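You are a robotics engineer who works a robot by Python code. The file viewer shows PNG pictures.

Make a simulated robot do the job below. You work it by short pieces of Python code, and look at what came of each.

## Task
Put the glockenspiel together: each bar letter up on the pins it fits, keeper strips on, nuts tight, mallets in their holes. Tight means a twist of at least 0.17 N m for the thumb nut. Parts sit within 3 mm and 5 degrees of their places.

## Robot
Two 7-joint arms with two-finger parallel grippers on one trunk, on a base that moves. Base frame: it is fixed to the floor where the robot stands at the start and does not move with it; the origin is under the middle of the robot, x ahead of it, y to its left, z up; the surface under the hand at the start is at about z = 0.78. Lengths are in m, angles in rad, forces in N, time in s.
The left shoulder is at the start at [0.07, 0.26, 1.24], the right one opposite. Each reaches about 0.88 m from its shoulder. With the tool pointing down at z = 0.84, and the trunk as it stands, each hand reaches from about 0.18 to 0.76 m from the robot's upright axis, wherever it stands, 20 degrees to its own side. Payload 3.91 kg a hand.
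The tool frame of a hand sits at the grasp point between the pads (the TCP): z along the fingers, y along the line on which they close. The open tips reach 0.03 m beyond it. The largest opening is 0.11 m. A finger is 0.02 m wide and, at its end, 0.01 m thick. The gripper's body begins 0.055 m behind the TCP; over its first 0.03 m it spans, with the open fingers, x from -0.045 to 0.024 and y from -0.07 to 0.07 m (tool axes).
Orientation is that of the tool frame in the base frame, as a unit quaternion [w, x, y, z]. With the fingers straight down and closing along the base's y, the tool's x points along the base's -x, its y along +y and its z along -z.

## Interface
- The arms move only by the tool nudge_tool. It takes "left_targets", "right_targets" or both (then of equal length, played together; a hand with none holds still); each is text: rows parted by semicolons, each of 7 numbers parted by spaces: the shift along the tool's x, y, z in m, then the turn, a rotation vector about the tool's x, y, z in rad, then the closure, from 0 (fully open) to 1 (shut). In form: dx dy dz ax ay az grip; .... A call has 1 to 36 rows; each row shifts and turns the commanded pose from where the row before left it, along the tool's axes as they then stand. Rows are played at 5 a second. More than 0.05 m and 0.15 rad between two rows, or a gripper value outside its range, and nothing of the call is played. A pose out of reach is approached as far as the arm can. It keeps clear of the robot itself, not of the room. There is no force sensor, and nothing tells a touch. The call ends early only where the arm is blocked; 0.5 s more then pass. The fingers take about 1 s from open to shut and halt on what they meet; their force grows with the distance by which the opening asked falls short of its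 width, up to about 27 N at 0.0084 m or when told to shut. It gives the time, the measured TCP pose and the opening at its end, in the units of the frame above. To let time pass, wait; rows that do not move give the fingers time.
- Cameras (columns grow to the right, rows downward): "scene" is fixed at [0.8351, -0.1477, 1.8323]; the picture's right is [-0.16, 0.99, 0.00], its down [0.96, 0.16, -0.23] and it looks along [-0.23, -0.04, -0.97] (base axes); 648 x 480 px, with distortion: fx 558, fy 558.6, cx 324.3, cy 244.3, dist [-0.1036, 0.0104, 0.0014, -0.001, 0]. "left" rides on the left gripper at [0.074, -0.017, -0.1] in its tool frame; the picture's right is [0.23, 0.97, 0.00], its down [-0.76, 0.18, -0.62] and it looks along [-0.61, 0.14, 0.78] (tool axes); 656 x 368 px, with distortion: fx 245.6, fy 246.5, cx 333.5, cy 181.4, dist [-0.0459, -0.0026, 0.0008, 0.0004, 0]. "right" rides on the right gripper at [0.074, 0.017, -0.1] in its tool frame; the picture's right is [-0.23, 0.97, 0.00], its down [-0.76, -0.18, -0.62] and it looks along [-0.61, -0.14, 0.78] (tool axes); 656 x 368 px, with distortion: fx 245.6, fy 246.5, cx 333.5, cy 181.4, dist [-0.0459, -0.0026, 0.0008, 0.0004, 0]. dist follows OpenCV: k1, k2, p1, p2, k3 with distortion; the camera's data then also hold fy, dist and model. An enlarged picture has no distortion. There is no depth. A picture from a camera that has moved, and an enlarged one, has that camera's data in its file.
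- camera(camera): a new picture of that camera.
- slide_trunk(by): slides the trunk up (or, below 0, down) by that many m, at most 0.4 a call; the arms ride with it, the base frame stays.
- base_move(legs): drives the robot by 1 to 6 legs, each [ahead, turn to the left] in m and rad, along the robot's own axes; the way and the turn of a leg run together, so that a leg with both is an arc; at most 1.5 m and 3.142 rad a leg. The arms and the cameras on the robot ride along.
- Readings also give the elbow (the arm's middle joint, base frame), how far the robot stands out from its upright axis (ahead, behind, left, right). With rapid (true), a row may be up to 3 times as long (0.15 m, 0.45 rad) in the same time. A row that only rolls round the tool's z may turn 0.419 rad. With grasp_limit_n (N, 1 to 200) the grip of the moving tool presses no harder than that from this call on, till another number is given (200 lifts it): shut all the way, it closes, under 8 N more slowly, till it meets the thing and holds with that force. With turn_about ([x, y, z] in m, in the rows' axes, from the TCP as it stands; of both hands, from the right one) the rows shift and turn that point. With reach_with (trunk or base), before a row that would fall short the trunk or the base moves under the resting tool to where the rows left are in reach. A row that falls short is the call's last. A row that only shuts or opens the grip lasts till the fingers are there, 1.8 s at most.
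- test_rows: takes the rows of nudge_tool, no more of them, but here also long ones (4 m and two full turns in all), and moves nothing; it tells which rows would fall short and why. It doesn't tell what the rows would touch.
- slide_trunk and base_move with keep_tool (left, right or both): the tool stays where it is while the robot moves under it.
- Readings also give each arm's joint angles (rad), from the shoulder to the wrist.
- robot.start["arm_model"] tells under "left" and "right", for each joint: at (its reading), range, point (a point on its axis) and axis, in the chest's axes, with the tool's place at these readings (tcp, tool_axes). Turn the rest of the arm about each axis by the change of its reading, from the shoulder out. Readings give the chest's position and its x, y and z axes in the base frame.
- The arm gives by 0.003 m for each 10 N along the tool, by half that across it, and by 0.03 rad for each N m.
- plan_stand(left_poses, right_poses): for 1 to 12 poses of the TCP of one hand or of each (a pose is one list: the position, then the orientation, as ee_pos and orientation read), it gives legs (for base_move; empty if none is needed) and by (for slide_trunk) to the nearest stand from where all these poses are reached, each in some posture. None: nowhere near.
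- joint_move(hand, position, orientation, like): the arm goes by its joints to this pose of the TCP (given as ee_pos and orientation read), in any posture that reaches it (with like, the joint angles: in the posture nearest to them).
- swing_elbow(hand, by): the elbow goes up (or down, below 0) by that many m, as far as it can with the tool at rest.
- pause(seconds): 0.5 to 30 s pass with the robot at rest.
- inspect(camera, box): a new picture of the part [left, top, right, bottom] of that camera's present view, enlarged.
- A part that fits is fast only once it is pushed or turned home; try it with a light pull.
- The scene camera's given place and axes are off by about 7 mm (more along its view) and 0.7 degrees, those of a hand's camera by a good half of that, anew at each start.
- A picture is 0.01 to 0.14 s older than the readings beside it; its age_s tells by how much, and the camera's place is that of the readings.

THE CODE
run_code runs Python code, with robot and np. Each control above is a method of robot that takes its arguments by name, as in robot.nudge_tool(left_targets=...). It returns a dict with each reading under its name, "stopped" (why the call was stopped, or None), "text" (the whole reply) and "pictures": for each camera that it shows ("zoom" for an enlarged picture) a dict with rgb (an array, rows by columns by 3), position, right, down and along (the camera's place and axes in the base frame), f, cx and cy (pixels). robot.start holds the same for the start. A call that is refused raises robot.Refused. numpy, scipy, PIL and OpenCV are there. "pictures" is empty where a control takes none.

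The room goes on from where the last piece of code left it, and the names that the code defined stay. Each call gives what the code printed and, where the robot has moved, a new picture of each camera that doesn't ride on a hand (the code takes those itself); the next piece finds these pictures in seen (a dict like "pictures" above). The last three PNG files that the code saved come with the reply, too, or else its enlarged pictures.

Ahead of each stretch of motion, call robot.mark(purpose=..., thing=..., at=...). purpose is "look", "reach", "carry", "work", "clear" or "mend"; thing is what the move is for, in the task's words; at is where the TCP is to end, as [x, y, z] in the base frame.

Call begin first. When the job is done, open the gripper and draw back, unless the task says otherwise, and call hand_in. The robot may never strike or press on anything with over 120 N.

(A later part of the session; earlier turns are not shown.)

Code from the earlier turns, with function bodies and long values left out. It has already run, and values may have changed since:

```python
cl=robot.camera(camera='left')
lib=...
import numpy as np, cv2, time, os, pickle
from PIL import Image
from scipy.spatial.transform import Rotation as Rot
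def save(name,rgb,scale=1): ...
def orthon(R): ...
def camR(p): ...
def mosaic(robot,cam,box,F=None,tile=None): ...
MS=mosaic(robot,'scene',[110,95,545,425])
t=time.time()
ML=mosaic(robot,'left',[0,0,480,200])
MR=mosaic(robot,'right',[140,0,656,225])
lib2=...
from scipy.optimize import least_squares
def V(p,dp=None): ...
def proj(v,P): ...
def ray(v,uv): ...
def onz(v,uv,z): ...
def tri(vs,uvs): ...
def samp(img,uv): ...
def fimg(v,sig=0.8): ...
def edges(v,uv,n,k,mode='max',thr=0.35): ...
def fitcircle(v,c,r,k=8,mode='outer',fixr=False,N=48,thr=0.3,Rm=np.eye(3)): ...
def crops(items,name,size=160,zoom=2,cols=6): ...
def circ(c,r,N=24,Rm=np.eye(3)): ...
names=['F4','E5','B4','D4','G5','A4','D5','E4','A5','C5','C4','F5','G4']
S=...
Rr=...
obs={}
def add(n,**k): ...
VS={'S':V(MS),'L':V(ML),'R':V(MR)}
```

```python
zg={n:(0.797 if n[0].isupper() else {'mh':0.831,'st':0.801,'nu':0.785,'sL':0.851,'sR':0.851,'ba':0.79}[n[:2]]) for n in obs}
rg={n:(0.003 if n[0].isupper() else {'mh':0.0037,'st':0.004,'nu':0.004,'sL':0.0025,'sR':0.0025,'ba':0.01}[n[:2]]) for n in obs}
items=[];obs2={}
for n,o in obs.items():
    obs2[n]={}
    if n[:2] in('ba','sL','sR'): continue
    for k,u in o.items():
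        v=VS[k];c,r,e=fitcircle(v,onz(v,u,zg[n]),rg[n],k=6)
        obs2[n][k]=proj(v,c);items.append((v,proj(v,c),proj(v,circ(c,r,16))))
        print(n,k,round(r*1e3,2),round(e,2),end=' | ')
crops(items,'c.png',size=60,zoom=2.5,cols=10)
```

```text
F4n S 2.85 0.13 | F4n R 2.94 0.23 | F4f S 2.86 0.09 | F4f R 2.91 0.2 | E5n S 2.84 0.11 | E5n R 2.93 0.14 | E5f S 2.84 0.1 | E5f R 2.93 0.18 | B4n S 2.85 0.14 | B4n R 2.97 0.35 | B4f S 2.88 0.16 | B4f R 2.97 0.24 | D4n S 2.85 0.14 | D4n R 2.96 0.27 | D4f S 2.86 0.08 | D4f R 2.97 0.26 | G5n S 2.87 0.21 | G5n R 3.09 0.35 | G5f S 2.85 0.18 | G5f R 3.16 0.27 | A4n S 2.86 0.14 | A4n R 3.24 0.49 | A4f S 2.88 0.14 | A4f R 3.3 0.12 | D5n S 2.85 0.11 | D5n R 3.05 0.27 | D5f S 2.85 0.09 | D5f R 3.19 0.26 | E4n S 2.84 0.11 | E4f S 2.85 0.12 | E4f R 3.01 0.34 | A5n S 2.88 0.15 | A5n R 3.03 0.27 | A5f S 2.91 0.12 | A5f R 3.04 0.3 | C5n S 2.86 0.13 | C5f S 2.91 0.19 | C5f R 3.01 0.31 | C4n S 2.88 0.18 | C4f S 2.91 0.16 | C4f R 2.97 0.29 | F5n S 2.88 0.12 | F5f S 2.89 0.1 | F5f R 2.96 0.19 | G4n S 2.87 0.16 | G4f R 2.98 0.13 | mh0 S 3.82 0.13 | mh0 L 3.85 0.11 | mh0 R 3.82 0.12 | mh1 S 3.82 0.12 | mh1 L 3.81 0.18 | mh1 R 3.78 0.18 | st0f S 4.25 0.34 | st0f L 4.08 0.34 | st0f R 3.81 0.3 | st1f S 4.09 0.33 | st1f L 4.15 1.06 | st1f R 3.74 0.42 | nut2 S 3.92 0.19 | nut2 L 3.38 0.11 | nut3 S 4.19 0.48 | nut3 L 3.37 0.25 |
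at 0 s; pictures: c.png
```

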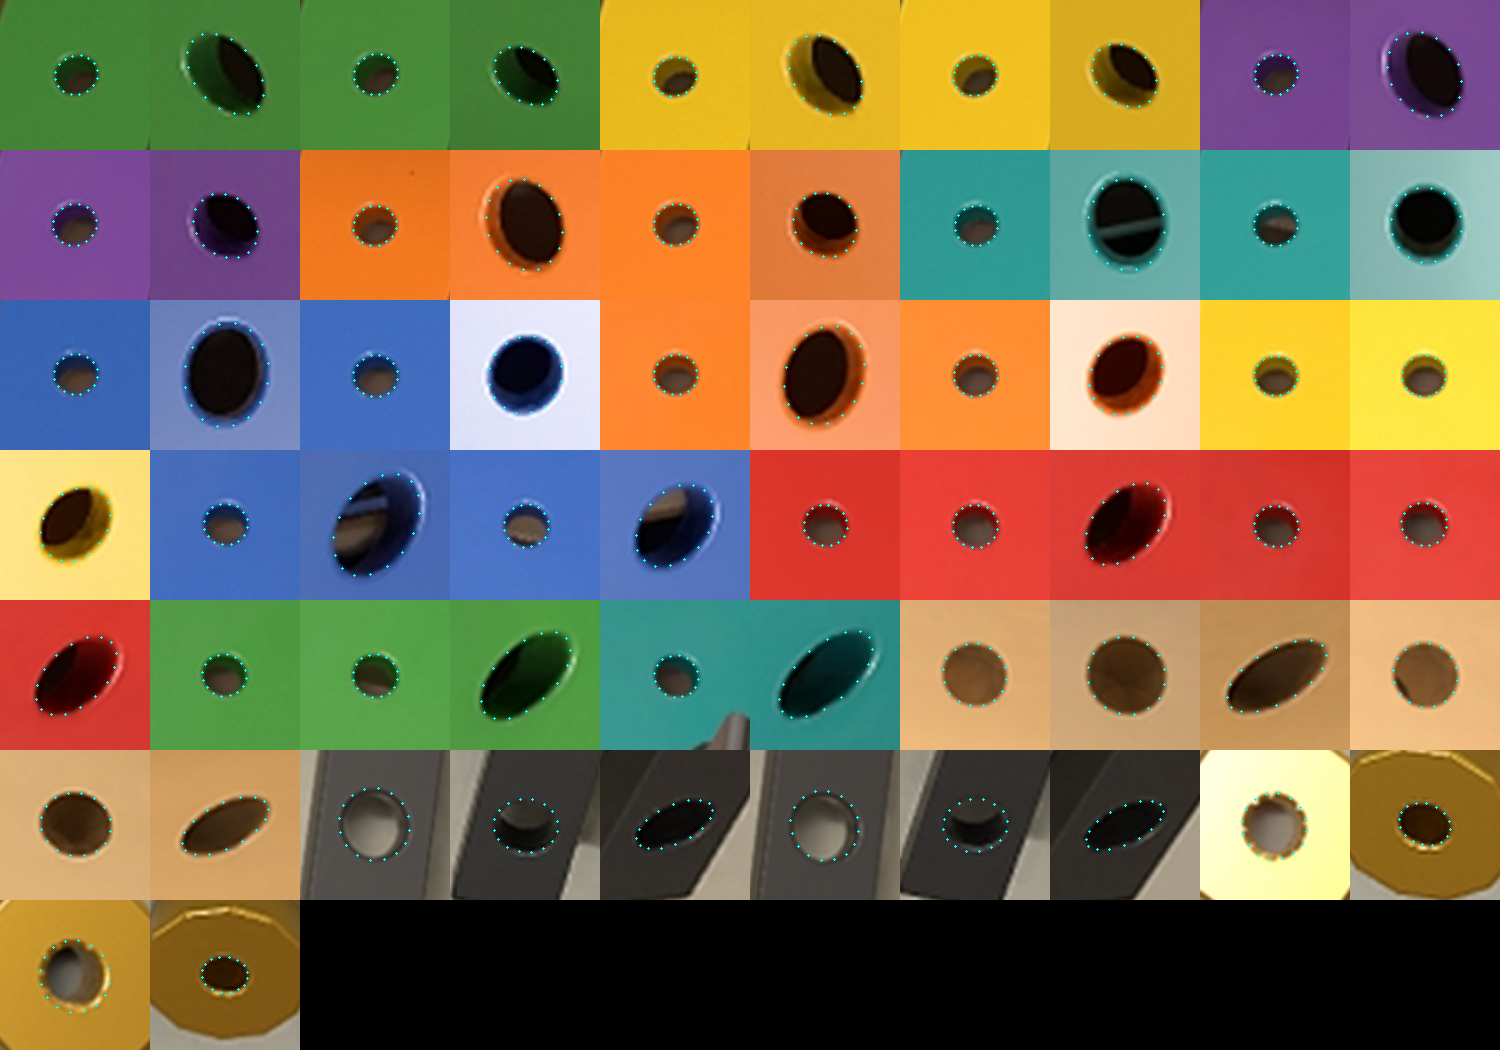

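```python
it=[(VS['L'],np.array(u)/0.6,None) for u in [(105,372),(1364,483),(1338,706),(160,228),(670,331),(1294,457),(1346,788),(1491,880)]]
it+=[(VS['R'],np.array(u)/0.6,None) for u in [(1678,643),(1585,836),(608,867),(1566,643)]]
it+=[(VS['S'],np.array(u)/0.6,None) for u in [(1052,654),(180,637),(985,1023),(1149,1151)]]
crops(it,'c.png',size=140,zoom=2.6,cols=4)
```

```text
at 0 s; pictures: c.png
```

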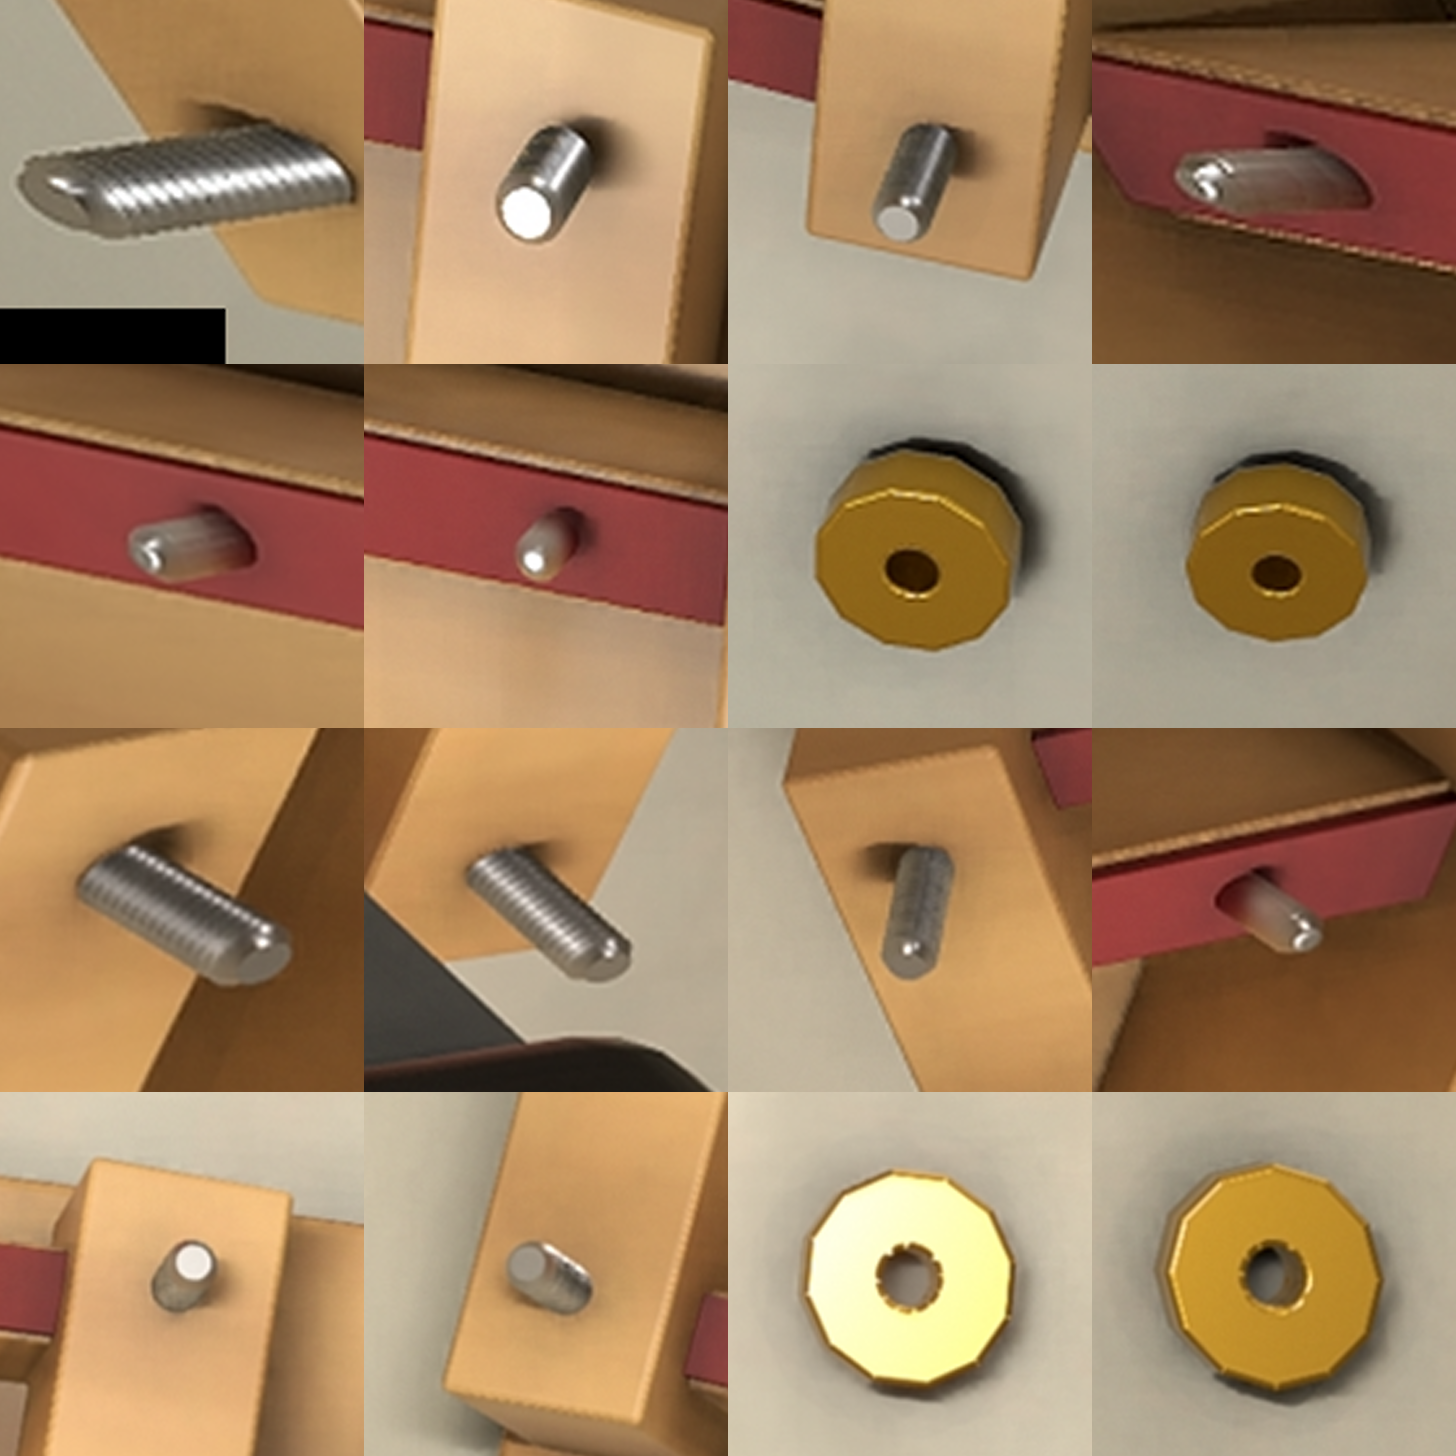

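```python
def fromcrop(c,uv,size=140,zoom=2.6): 
    c=np.array(c)/0.6;return np.round(c-size/2)+np.array(uv)/zoom
obs2['sRf']={'L':fromcrop((105,372),(52,193)),'S':fromcrop((180,637),(163,171))}
obs2['sLn']={'L':fromcrop((1364,483),(163,212)),'R':fromcrop((1678,643),(263,238)),'S':fromcrop((1052,654),(195,169))}
obs2['sLf']={'L':fromcrop((1338,706),(170,223)),'R':fromcrop((1585,836),(243,236))}
obs2['sRn']={'R':fromcrop((608,867),(179,234))}
for n in('sLf','sRn'):
    v=VS['S'];c,r,e=fitcircle(v,onz(v,obs[n]['S'],0.851),0.0021,k=4,mode='max');obs2[n]['S']=proj(v,c);print(r,e)
obs2={n:o for n,o in obs2.items() if o}
PIC={'S':MS,'L':ML,'R':MR}
keys=list(obs2)
def unpack(x):
    D={k:x[6*i:6*i+6] for i,k in enumerate('SLR')};P=x[18:-1].reshape(-1,3);return D,P,x[-1]
def res(x):
    D,P,zb=unpack(x);vv={k:V(PIC[k],D[k]) for k in D};r=[]
    for n,p in zip(keys,P):
        for k,u in obs2[n].items(): r+=list((proj(vv[k],p)-u)/(0.5 if n[:2] not in('st','nu','sL','sR') else 1.0))
        if n[0].isupper(): r.append((p[2]-zb)/0.0001)
    g=lambda n:P[keys.index(n)]
    r+=[(g('sLn')[2]-g(n)[2])/0.0002 for n in('sLf','sRn','sRf')]+[(g('mh0')[2]-g('mh1')[2])/0.0001]
    r+=list(D['S']/np.r_[.004,.004,.007,.007,.007,.007])
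    for k in 'LR': r+=list(D[k]/np.r_[.0025,.0025,.004,.004,.004,.004])
    return np.array(r)
x0=np.r_[np.zeros(18),np.concatenate([onz(VS[list(obs2[n])[0]],list(obs2[n].values())[0],zg[n]) for n in keys]),0.797]
o=least_squares(res,x0,x_scale=1e-3,loss='soft_l1');D0,P0,zb=unpack(o.x)
print(D0,zb,np.sqrt(np.mean(o.fun**2)))
PT=dict(zip(keys,P0));VS={k:V(PIC[k],D0[k]) for k in D0}
for n in keys: print(n,PT[n],[np.round(proj(VS[k],PT[n])-u,1) for k,u in obs2[n].items()])
for n in names[:-1]:
    d=PT[n+'f']-PT[n+'n'];print(n,round(np.linalg.norm(d)*1e3,2),round(np.degrees(np.arctan2(d[1],d[0])),2),(PT[n+'f']+PT[n+'n'])/2)
```

```text
0.0020530194447246452 0.14041358081124733
0.002451574810930246 0.7820848798065441
{'S': array([ 0.0017,  0.0013, -0.0003,  0.0067,  0.0027, -0.0035]), 'L': array([-0.0017,  0.0017, -0.0019, -0.0008,  0.0013, -0.0021]), 'R': array([ 0.0002, -0.003 ,  0.0004, -0.0055, -0.0034,  0.001 ])} 0.8042634183900673 0.3751201698750022
F4n [ 0.3965 -0.5552  0.8043] [array([-0., -0.]), array([0., 0.])]
F4f [ 0.4793 -0.5605  0.8043] [array([ 0.1, -0.1]), array([-0.1,  0.1])]
E5n [ 0.4103 -0.5092  0.8043] [array([-0., -0.]), array([0., 0.])]
E5f [ 0.4716 -0.5131  0.8043] [array([ 0.2, -0. ]), array([-0.1,  0.1])]
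B4n [ 0.4079 -0.4621  0.8043] [array([-0.2, -0.2]), array([0.1, 0. ])]
B4f [ 0.48   -0.4668  0.8043] [array([0.1, 0.1]), array([-0.1,  0. ])]
D4n [ 0.4019 -0.4149  0.8043] [array([-0.3, -0.3]), array([0.2, 0. ])]
D4f [ 0.492  -0.4206  0.8043] [array([0.2, 0.2]), array([-0.2, -0. ])]
G5n [ 0.423  -0.3693  0.8043] [array([-0.4,  0.2]), array([ 0.1, -0.2])]
G5f [ 0.4772 -0.3726  0.8043] [array([-0. ,  0.4]), array([-0.1, -0.2])]
A4n [ 0.4153 -0.3217  0.8043] [array([-0. ,  0.2]), array([-0. , -0.1])]
A4f [ 0.4908 -0.3266  0.8043] [array([-0. ,  0.2]), array([-0. , -0.1])]
D5n [ 0.4235 -0.2753  0.8043] [array([ 0.3, -0.1]), array([-0.1,  0.1])]
D5f [ 0.4885 -0.2796  0.8043] [array([-0.1,  0.3]), array([-0. , -0.2])]
E4n [ 0.4159 -0.228   0.8043] [array([-0., -0.])]
E4f [ 0.5022 -0.2336  0.8043] [array([ 0.1, -0.1]), array([-0. ,  0.1])]
A5n [ 0.4367 -0.1824  0.8043] [array([ 0.1, -0.3]), array([0. , 0.1])]
A5f [ 0.4872 -0.1857  0.8043] [array([ 0.2, -0.3]), array([-0.1,  0.1])]
C5n [ 0.4308 -0.1351  0.8043] [array([-0., -0.])]
C5f [ 0.4993 -0.1396  0.8043] [array([0. , 0.1]), array([-0., -0.])]
C4n [ 0.4212 -0.0876  0.8043] [array([-0., -0.])]
C4f [ 0.5148 -0.0936  0.8043] [array([ 0., -0.]), array([0., 0.])]
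F5n [ 0.4422 -0.042   0.8043] [array([-0., -0.])]
F5f [ 0.4999 -0.0458  0.8042] [array([-0.2, -0.2]), array([0.2, 0.1])]
G4n [0.4344 0.0054 0.8043] [array([-0., -0.])]
G4f [0.5136 0.0002 0.8043] [array([-0., -0.])]
mh0 [0.6487 0.0118 0.8341] [array([0. , 0.1]), array([-0. , -0.1]), array([ 0., -0.])]
mh1 [0.7084 0.0105 0.8341] [array([-0. , -0.1]), array([-0.1,  0.2]), array([ 0. , -0.1])]
st0f [0.7757 0.0572 0.8043] [array([ 0.2, -0.3]), array([0. , 0.4]), array([-0.2, -0.1])]
st1f [0.7763 0.0969 0.8045] [array([-0.2,  0.2]), array([ 0.4, -0.9]), array([0.1, 0.6])]
nut2 [ 0.8105 -0.0475  0.7955] [array([0.2, 0.1]), array([-0.3, -0.1])]
nut3 [0.8582 0.0416 0.7952] [array([-0.3, -0.1]), array([0.3, 0.1])]
sLn [ 0.6288 -0.0444  0.856 ] [array([-0.1,  0.2]), array([-0.1, -2. ]), array([-0.2,  1. ])]
sLf [ 0.7259 -0.0466  0.8559] [array([ 0.1, -0.4]), array([-0.1,  0.7]), array([ 0.3, -0.1])]
sRn [ 0.6444 -0.4733  0.8559] [array([1. , 0.6]), array([-0.6, -1.4])]
sRf [ 0.6917 -0.4749  0.856 ] [array([ 0., -0.]), array([-0.,  0.])]
F4 82.94 -3.7 [ 0.4379 -0.5579  0.8043]
E5 61.45 -3.67 [ 0.4409 -0.5111  0.8043]
B4 72.27 -3.66 [ 0.444  -0.4644  0.8043]
D4 90.24 -3.63 [ 0.447  -0.4177  0.8043]
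G5 54.24 -3.55 [ 0.4501 -0.371   0.8043]
A4 75.72 -3.68 [ 0.453  -0.3242  0.8043]
D5 65.11 -3.76 [ 0.456  -0.2774  0.8043]
E4 86.49 -3.69 [ 0.459  -0.2308  0.8043]
A5 50.67 -3.67 [ 0.4619 -0.1841  0.8043]
C5 68.66 -3.7 [ 0.465  -0.1373  0.8043]
C4 93.81 -3.7 [ 0.468  -0.0906  0.8043]
F5 57.84 -3.78 [ 0.471  -0.0439  0.8042]
at 0 s; pictures: none, as the robot has not moved
```

```python
lib3='''
def rev(c,prof,N=32,Rm=np.eye(3)):
    a=np.linspace(0,2*np.pi,N,endpoint=False)
    return np.concatenate([np.stack([r*np.cos(a),r*np.sin(a),z+0*a],1) for r,z in prof])@Rm.T+np.asarray(c)
def hull(v,P):
    uv=proj(v,P);idx=cv2.convexHull(uv.astype(np.float32),returnPoints=False)[:,0];h=uv[idx]
    e=np.roll(h,-1,0)-h;L=np.linalg.norm(e,axis=1);ok=L>1e-6;h,e,L=h[ok],e[ok],L[ok]
    n=np.stack([e[:,1],-e[:,0]],1)/L[:,None]
    if (n*(h-h.mean(0))).sum()<0:n=-n
    return h,e,L,n
def hullsamp(v,P,N=40):
    h,e,L,n=hull(v,P);cs=np.r_[0,np.cumsum(L)];s=(np.arange(N)+.5)/N*cs[-1];i=np.searchsorted(cs,s)-1
    return h[i]+e[i]*((s-cs[i])/L[i])[:,None],n[i]
def hulldist(v,P,q):
    h,e,L,n=hull(v,P);return ((q[:,None,:]-h[None])*n[None]).sum(-1).max(1)
def fithulls(model,x0,ks=(8,4,3),mode='max',N=40,prior=None,minst=3,fs=0.6,thr=0.35):
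    """model(x)-> list of (view, convex point set). x in mm / mrad."""
    x=np.array(x0,float)
    for k in ks:
        Q=[]
        for v,P in model(x):
            uv,n=hullsamp(v,P,N);off,st=edges(v,uv,n,k,mode,thr);Q.append((uv+off[:,None]*n)[st>minst])
        def f(x):
            r=[hulldist(v,P,q) for (v,P),q in zip(model(x),Q) if len(q)]
            return np.concatenate(r+([prior(x)] if prior else []))
        o=least_squares(f,x,loss='cauchy',f_scale=fs,diff_step=None,max_nfev=30);x=o.x
    return x,float(np.median(abs(o.fun))*1.48),Q
def Rz(a): return Rot.from_rotvec([0,0,a]).as_matrix()
'''
open('lib3.py','w').write(lib3); exec(lib3)
# rough pins from scene + left
pa=tri([VS['S'],VS['L']],[np.array((993,652))/0.6,np.array((1293,460))/0.6]);print(pa)
pb=tri([VS['S'],VS['L']],[np.array((267,559))/0.6,np.array((146,227))/0.6]);print(pb)
pc=tri([VS['S'],VS['L']],[np.array((962,835))/0.6,np.array((1280,676))/0.6]);print(pc)
pd=tri([VS['S'],VS['L']],[np.array((242,656))/0.6,np.array((245,392))/0.6]);print(pd)
print(np.linalg.norm(pa-pc),np.linalg.norm(pb-pd),np.linalg.norm((pa+pc-pb-pd)/2)/12)
```

```text
[ 0.63   -0.0731  0.8365]
[ 0.6432 -0.4445  0.8372]
[ 0.7235 -0.0752  0.8363]
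[ 0.694  -0.4458  0.8371]
0.0935315878470349 0.05091275908946788 0.030921866232765844
at 0 s; pictures: none, as the robot has not moved
```

```python
def visible_R(uv):  # occlusion by the right fingers in the start picture
    u=uv*0.6; return not(1140<u[0]<1385 and u[1]<900) and not (u[0]>1230 and u[1]>780 and u[0]<1560)
def visible_L(uv):
    u=uv*0.6; return not(1090<u[0]<1262 and u[1]>560)
def pinxy(x,i,s):
    return np.r_[x[:2]*1e-3,0]+Rz(x[2]*1e-3)@np.array([s*(x[4]+x[5]*(i-6))*1e-3,(i-6)*x[3]*1e-3,0])
x0=np.array([672.7,-259.7,25,30.92,36.1,1.79,829.5,837.5,2.0,1.0,1.5])
use=[]
for k in 'SLR':
    for i in range(13):
        for s_ in(-1,1):
            uv=proj(VS[k],pinxy(x0,i,s_)+[0,0,0.835])
            if k=='R' and not visible_R(uv): continue
            if k=='L' and not visible_L(uv): continue
            use.append((k,i,s_))
def mpins(x):
    prof=[(x[8]*1e-3,x[6]*1e-3),(x[8]*1e-3,(x[7]-x[10])*1e-3),(x[9]*1e-3,x[7]*1e-3)]
    return [(VS[k],rev(pinxy(x,i,s_),prof,24)) for k,i,s_ in use]
xp,e,Q=fithulls(mpins,x0,ks=(8,5,3,3),N=24);print(xp,e)
M=mpins(xp);sel=list(range(0,len(M),3))
crops([(M[j][0],proj(M[j][0],M[j][1]).mean(0),hullsamp(M[j][0],M[j][1],20)[0]) for j in sel],'c.png',size=90,zoom=2.5,cols=6)
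```

```text
[ 673.0644 -260.6629   21.2793   31.1432   36.5581    1.8879  827.434   839.5751    1.9666    0.0004    5.054 ] 1.409403108012007
at 0 s; pictures: c.png
```

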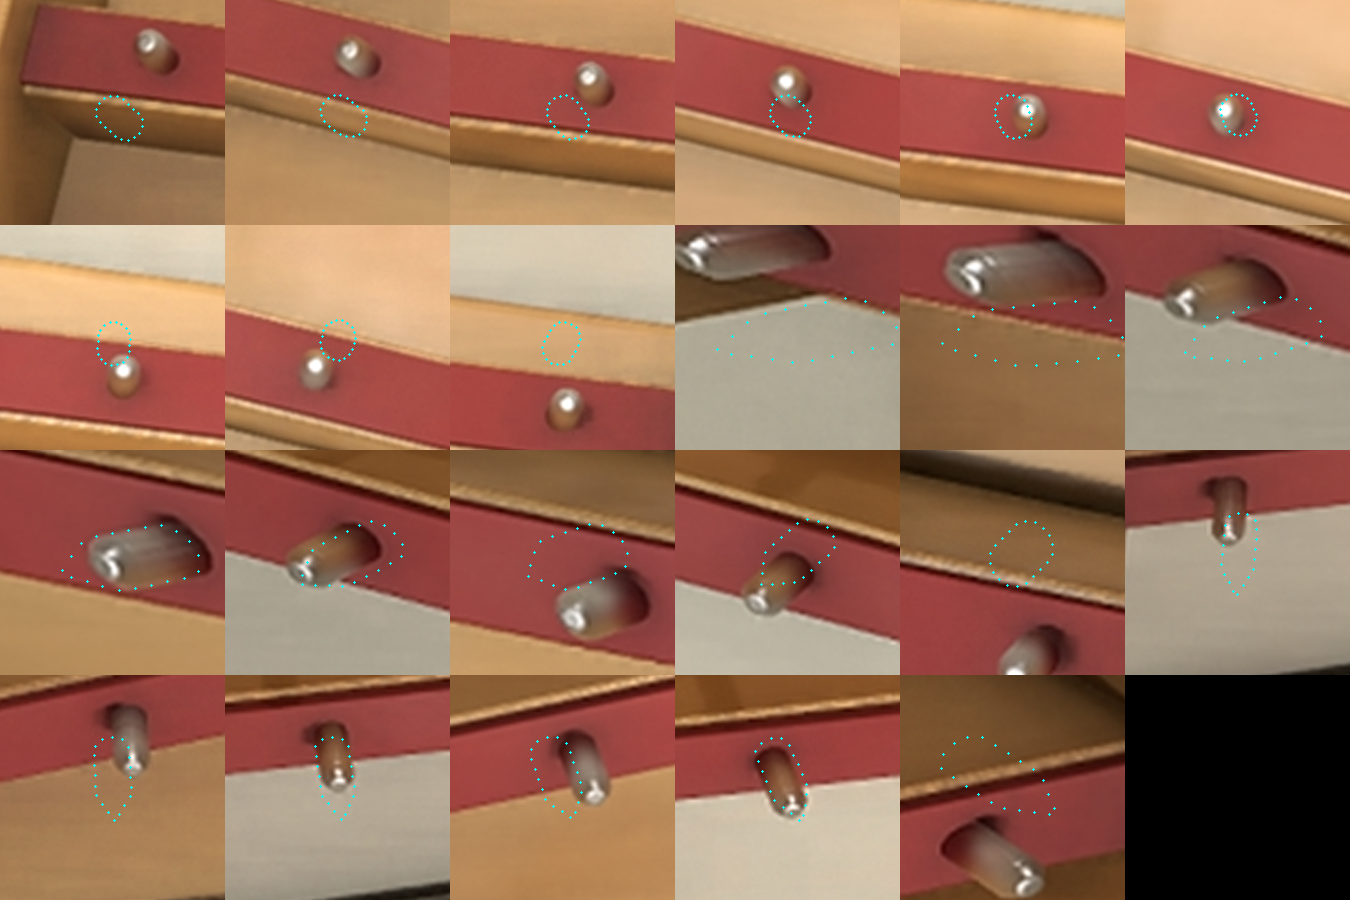

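```python
x0=np.array([672.7,-259.7,-22,30.92,36.1,1.79,829.0,837.3,2.0,1.0,1.5])
use=[]
for k in 'SLR':
    for i in range(13):
        for s_ in(-1,1):
            uv=proj(VS[k],pinxy(x0,i,s_)+[0,0,0.835])
            if k=='R' and not visible_R(uv): continue
            if k=='L' and not visible_L(uv): continue
            use.append((k,i,s_))
xp,e,Q=fithulls(mpins,x0,ks=(6,4,3,3),N=24);print(xp,e)
M=mpins(xp);sel=list(range(0,len(M),3))
crops([(M[j][0],proj(M[j][0],M[j][1]).mean(0),hullsamp(M[j][0],M[j][1],20)[0]) for j in sel],'c.png',size=90,zoom=2.5,cols=6)
```

```text
[ 673.0334 -259.7999  -21.7438   30.9051   36.2162    1.8083  829.128   837.8196    1.8845   -0.0009    2.365 ] 0.8848488443886484
at 0 s; pictures: c.png
```

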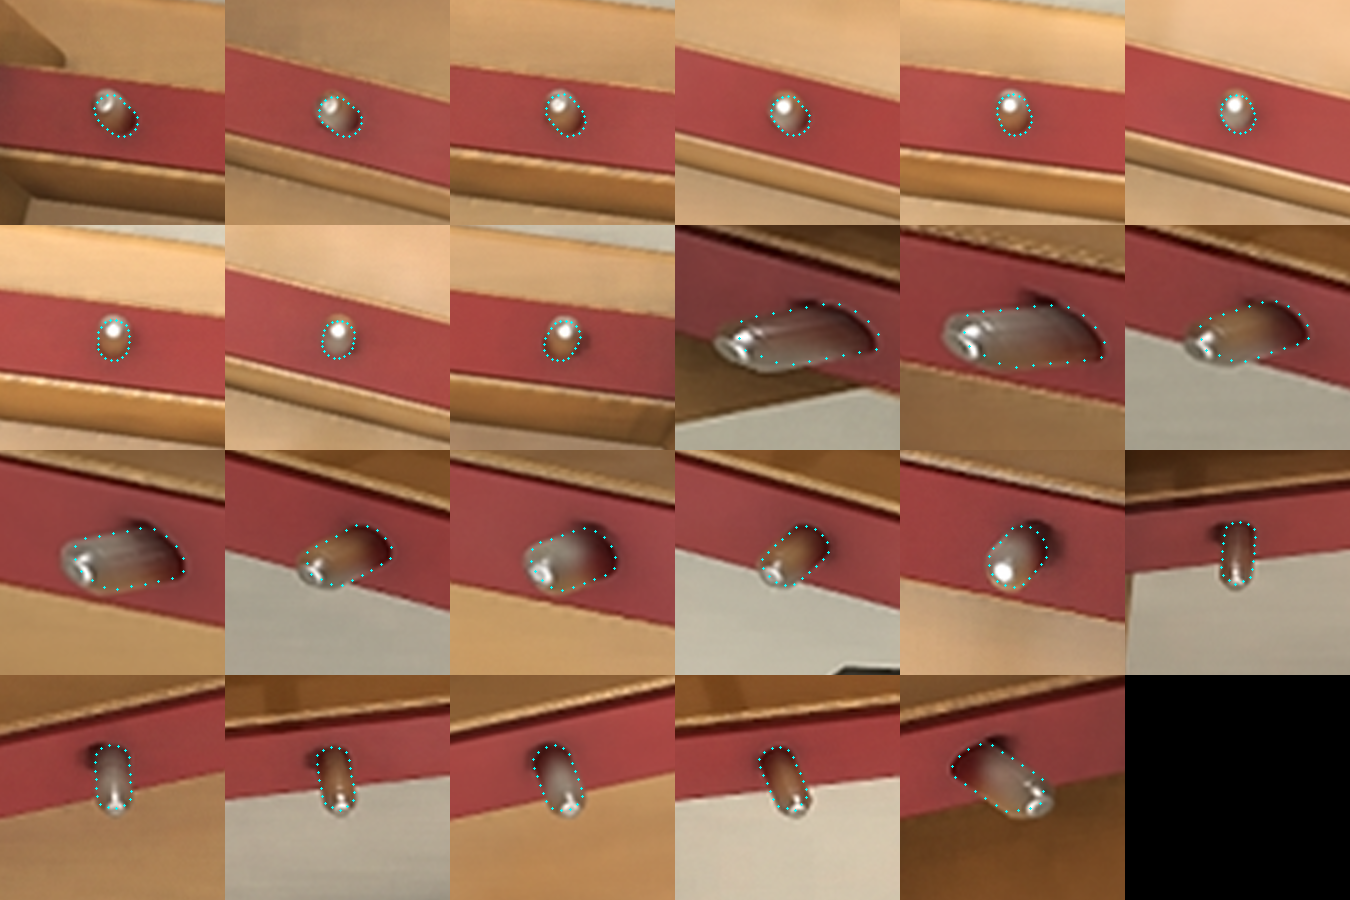

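```python
x0=xp.copy();x0[7:]=[839.0,2.0,1.0,1.2]
xp,e,Q=fithulls(mpins,x0,ks=(3,2.5,2.5),N=24,mode='near',thr=0.15);print(xp,e)
M=mpins(xp);sel=list(range(27,len(M),5))
it=[(M[j][0],proj(M[j][0],M[j][1]).mean(0),hullsamp(M[j][0],M[j][1],20)[0]) for j in sel]
# studs
stv={'sLn':'SLR','sLf':'SLR','sRn':'SR','sRf':'SLR'}
def mst(x):
    prof=[(x[10]*1e-3,x[8]*1e-3),(x[10]*1e-3,(x[9]-1)*1e-3),(0.002,x[9]*1e-3)]
    return [(VS[k],rev(np.r_[x[2*j:2*j+2]*1e-3,0],prof)) for j,n in enumerate(stv) for k in stv[n]]
xs,e,Q=fithulls(mst,np.r_[np.concatenate([PT[n][:2]*1e3 for n in stv]),840.5,856,3],ks=(6,3,3),mode='near',thr=0.25);print(xs,e)
it+=[(v,proj(v,P).mean(0),hullsamp(v,P,30)[0]) for v,P in mst(xs)]
crops(it,'c.png',size=130,zoom=2,cols=6)
F0=np.r_[xp[:2]*1e-3,0];RF=Rz(xp[2]*1e-3)
for j,n in enumerate(stv): print(n,(np.r_[xs[2*j:2*j+2]*1e-3,0]-F0)@RF*1e3)
for n in('mh0','mh1'): print(n,(PT[n]-F0)@RF*1e3)
```

```text
[ 672.945  -259.7822  -21.0288   30.9059   36.1076    1.7904  829.3362  838.4727    1.9343   -0.8229    1.6835] 0.6382994651890932
[ 628.8413  -44.5121  725.8703  -46.6339  644.3533 -473.5441  691.8761 -474.6349  840.7149  856.0255    2.9364] 0.5180035978735669
sLn [-48.6205 214.2951   0.    ]
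sLf [ 48.4317 214.2141   0.    ]
sRn [ -24.0906 -214.3158    0.    ]
sRf [  23.4447 -214.4071    0.    ]
mh0 [-29.9421 270.9955 834.1346]
mh1 [ 29.8018 270.9784 834.1277]
at 0 s; pictures: c.png
```

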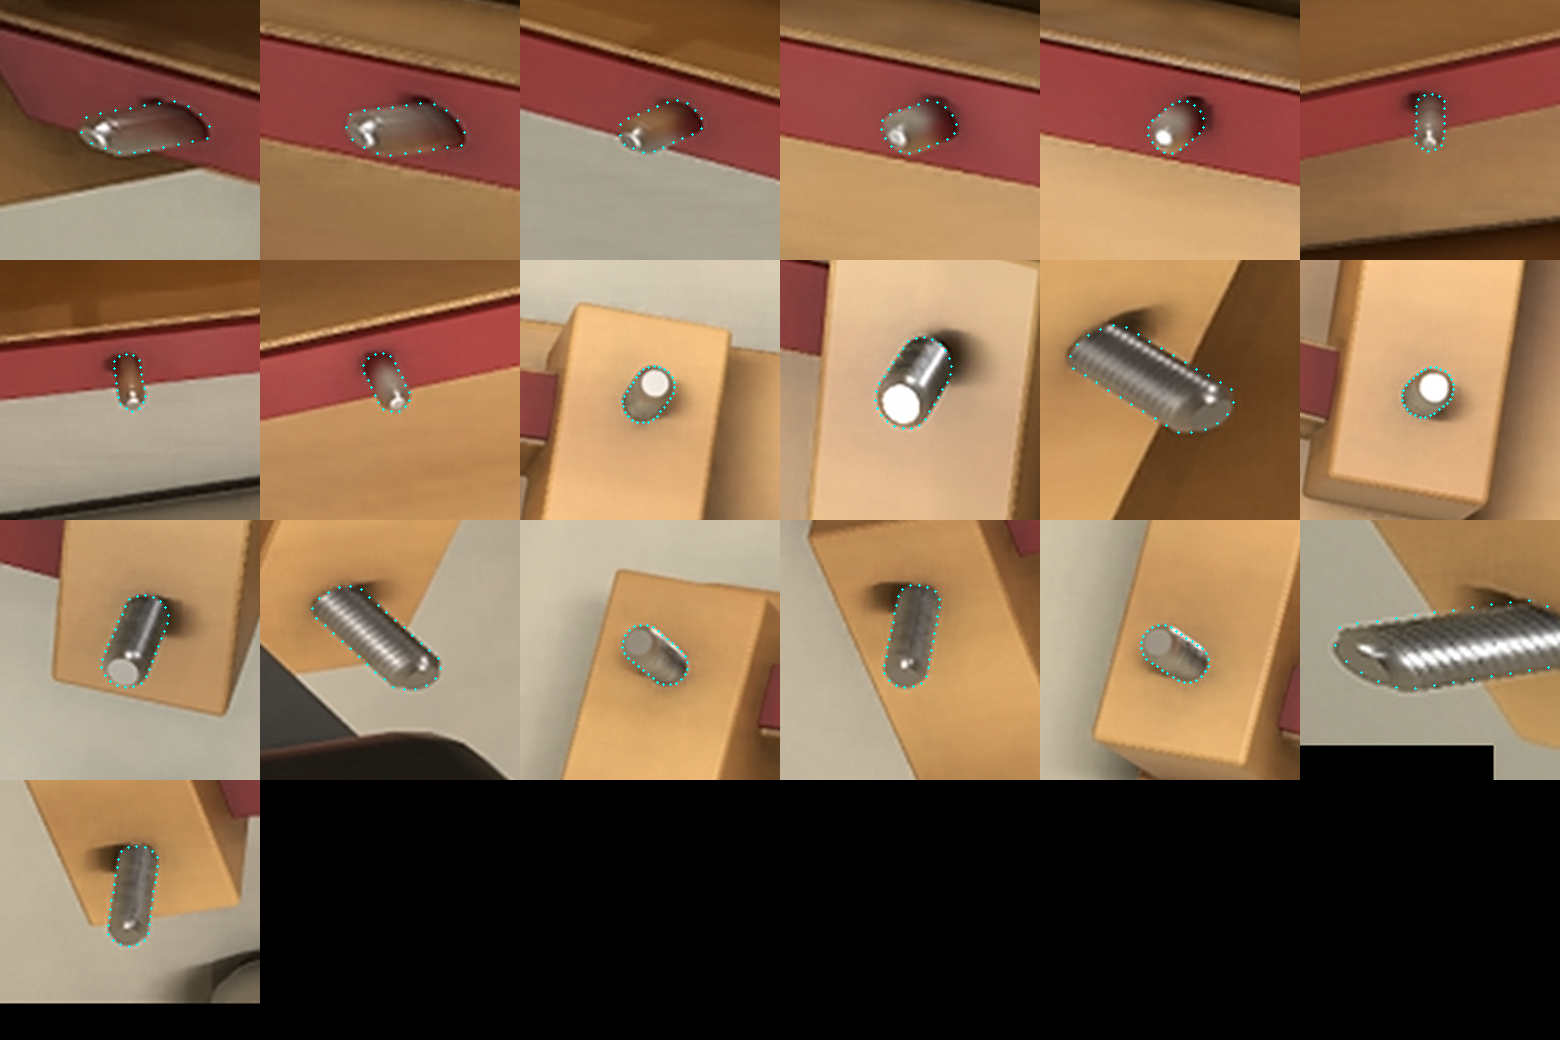

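```python
def box(c,Rm,L,W,T):  # c: centre of top face
    return np.array([[a*L/2,b*W/2,-t*T] for a in(-1,1) for b in(-1,1) for t in(0,1)])@Rm.T+c
BAR={}
it=[]
for n in names:
    if n=='G4':
        cn=PT['G4n'];c=cn+Rz(np.radians(-3.69))@[0.0397,0,0];sp=0.0794;yaw=np.radians(-3.69)
    else:
        d=PT[n+'f']-PT[n+'n'];c=(PT[n+'f']+PT[n+'n'])/2;sp=np.linalg.norm(d);yaw=np.arctan2(d[1],d[0])
    BAR[n]=dict(c=c,yaw=yaw,sp=sp)
    ks_='SR' if n in('F4','E5','B4','G5') else 'S'
    mb=lambda x:[(VS[k],box(c,Rz(yaw),x[0]*1e-3,x[1]*1e-3,x[2]*1e-3)) for k in ks_]
    x,e,Q=fithulls(mb,[sp/0.552*1e3,24,5],ks=(8,4,3),N=120,mode='near',thr=0.3);print(n,x,e,sp*1e3/x[0])
    BAR[n]['L']=x[0]*1e-3
    if n in('F4','E5'): it+=[(v,proj(v,c+Rz(yaw)@[s_*x[0]/2e3,0,0]),hullsamp(v,P,200)[0]) for v,P in mb(x) for s_ in(-1,1)]
crops(it,'c.png',size=190,zoom=2,cols=4)
```

```text
F4 [149.9243  24.7701   4.5355] 0.3385325059179985 0.5532202052087937
E5 [109.9512  24.7014   4.4966] 0.31546368607652087 0.5588404260583746
B4 [129.1227  24.6157   4.6897] 0.3423022497058673 0.5597319484506399
D4 [162.3171  24.8853   4.115 ] 0.3030310155371599 0.5559293871307046
G5 [97.4987 24.4922  0.0783] 0.4124828657357804 0.5563475550663066
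A4 [135.2383  24.5822  -0.6197] 0.1125660997027444 0.5598791219003609
D5 [117.2015  24.6676  -0.6006] 0.19660346971142154 0.5555691724149737
E4 [155.6252  24.8317   0.0504] 0.13204166892850522 0.5557347920209259
A5 [92.1012 24.4956  4.2493] 0.6298564175845845 0.5501422177635883
C5 [119.2868  24.6857  13.0297] 0.1949467898623675 0.5755594663934438
C4 [169.0615  24.7474   4.7061] 0.1503255021159258 0.5548589683573499
F5 [107.6068  24.6405   0.3427] 0.31566845778229774 0.5375077472338567
G4 [143.1885  24.7456  -0.1627] 0.23204081541076646 0.5545137595058963
at 0 s; pictures: c.png
```

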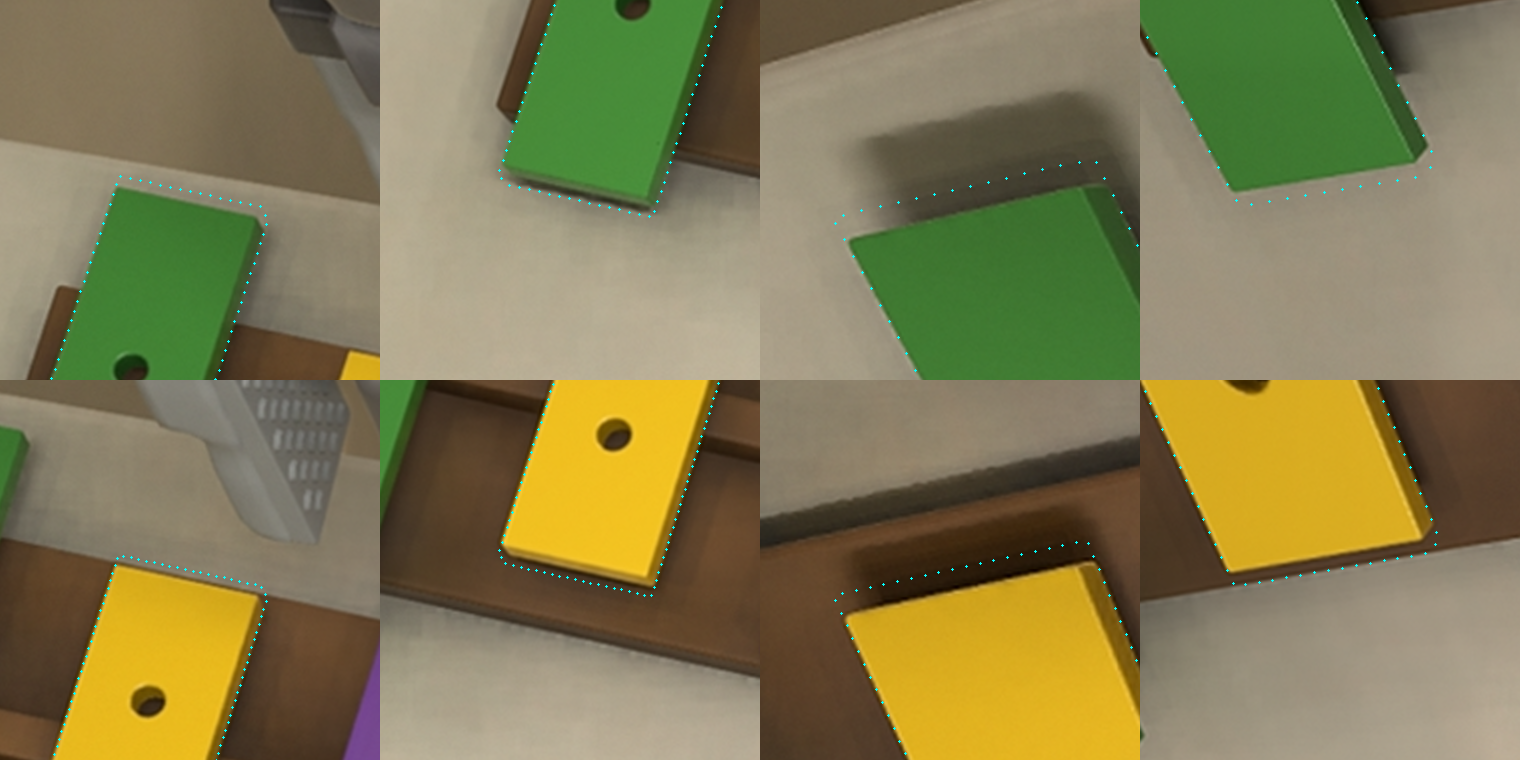

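```python
it=[(VS['R'],np.array(u)/0.6,None) for u in [(400,810),(1210,640)]]+[(VS['L'],np.array(u)/0.6,None) for u in [(1150,680),(1970,830)]]
crops(it,'c.png',size=480,zoom=1.5,cols=2)
it=[(VS['S'],np.array(u)/0.6,None) for u in [(290,60),(565,80),(1190,420),(1480,480)]]
crops(it,'d.png',size=280,zoom=2.5,cols=2)
```

```text
at 0 s; pictures: c.png, d.png
```

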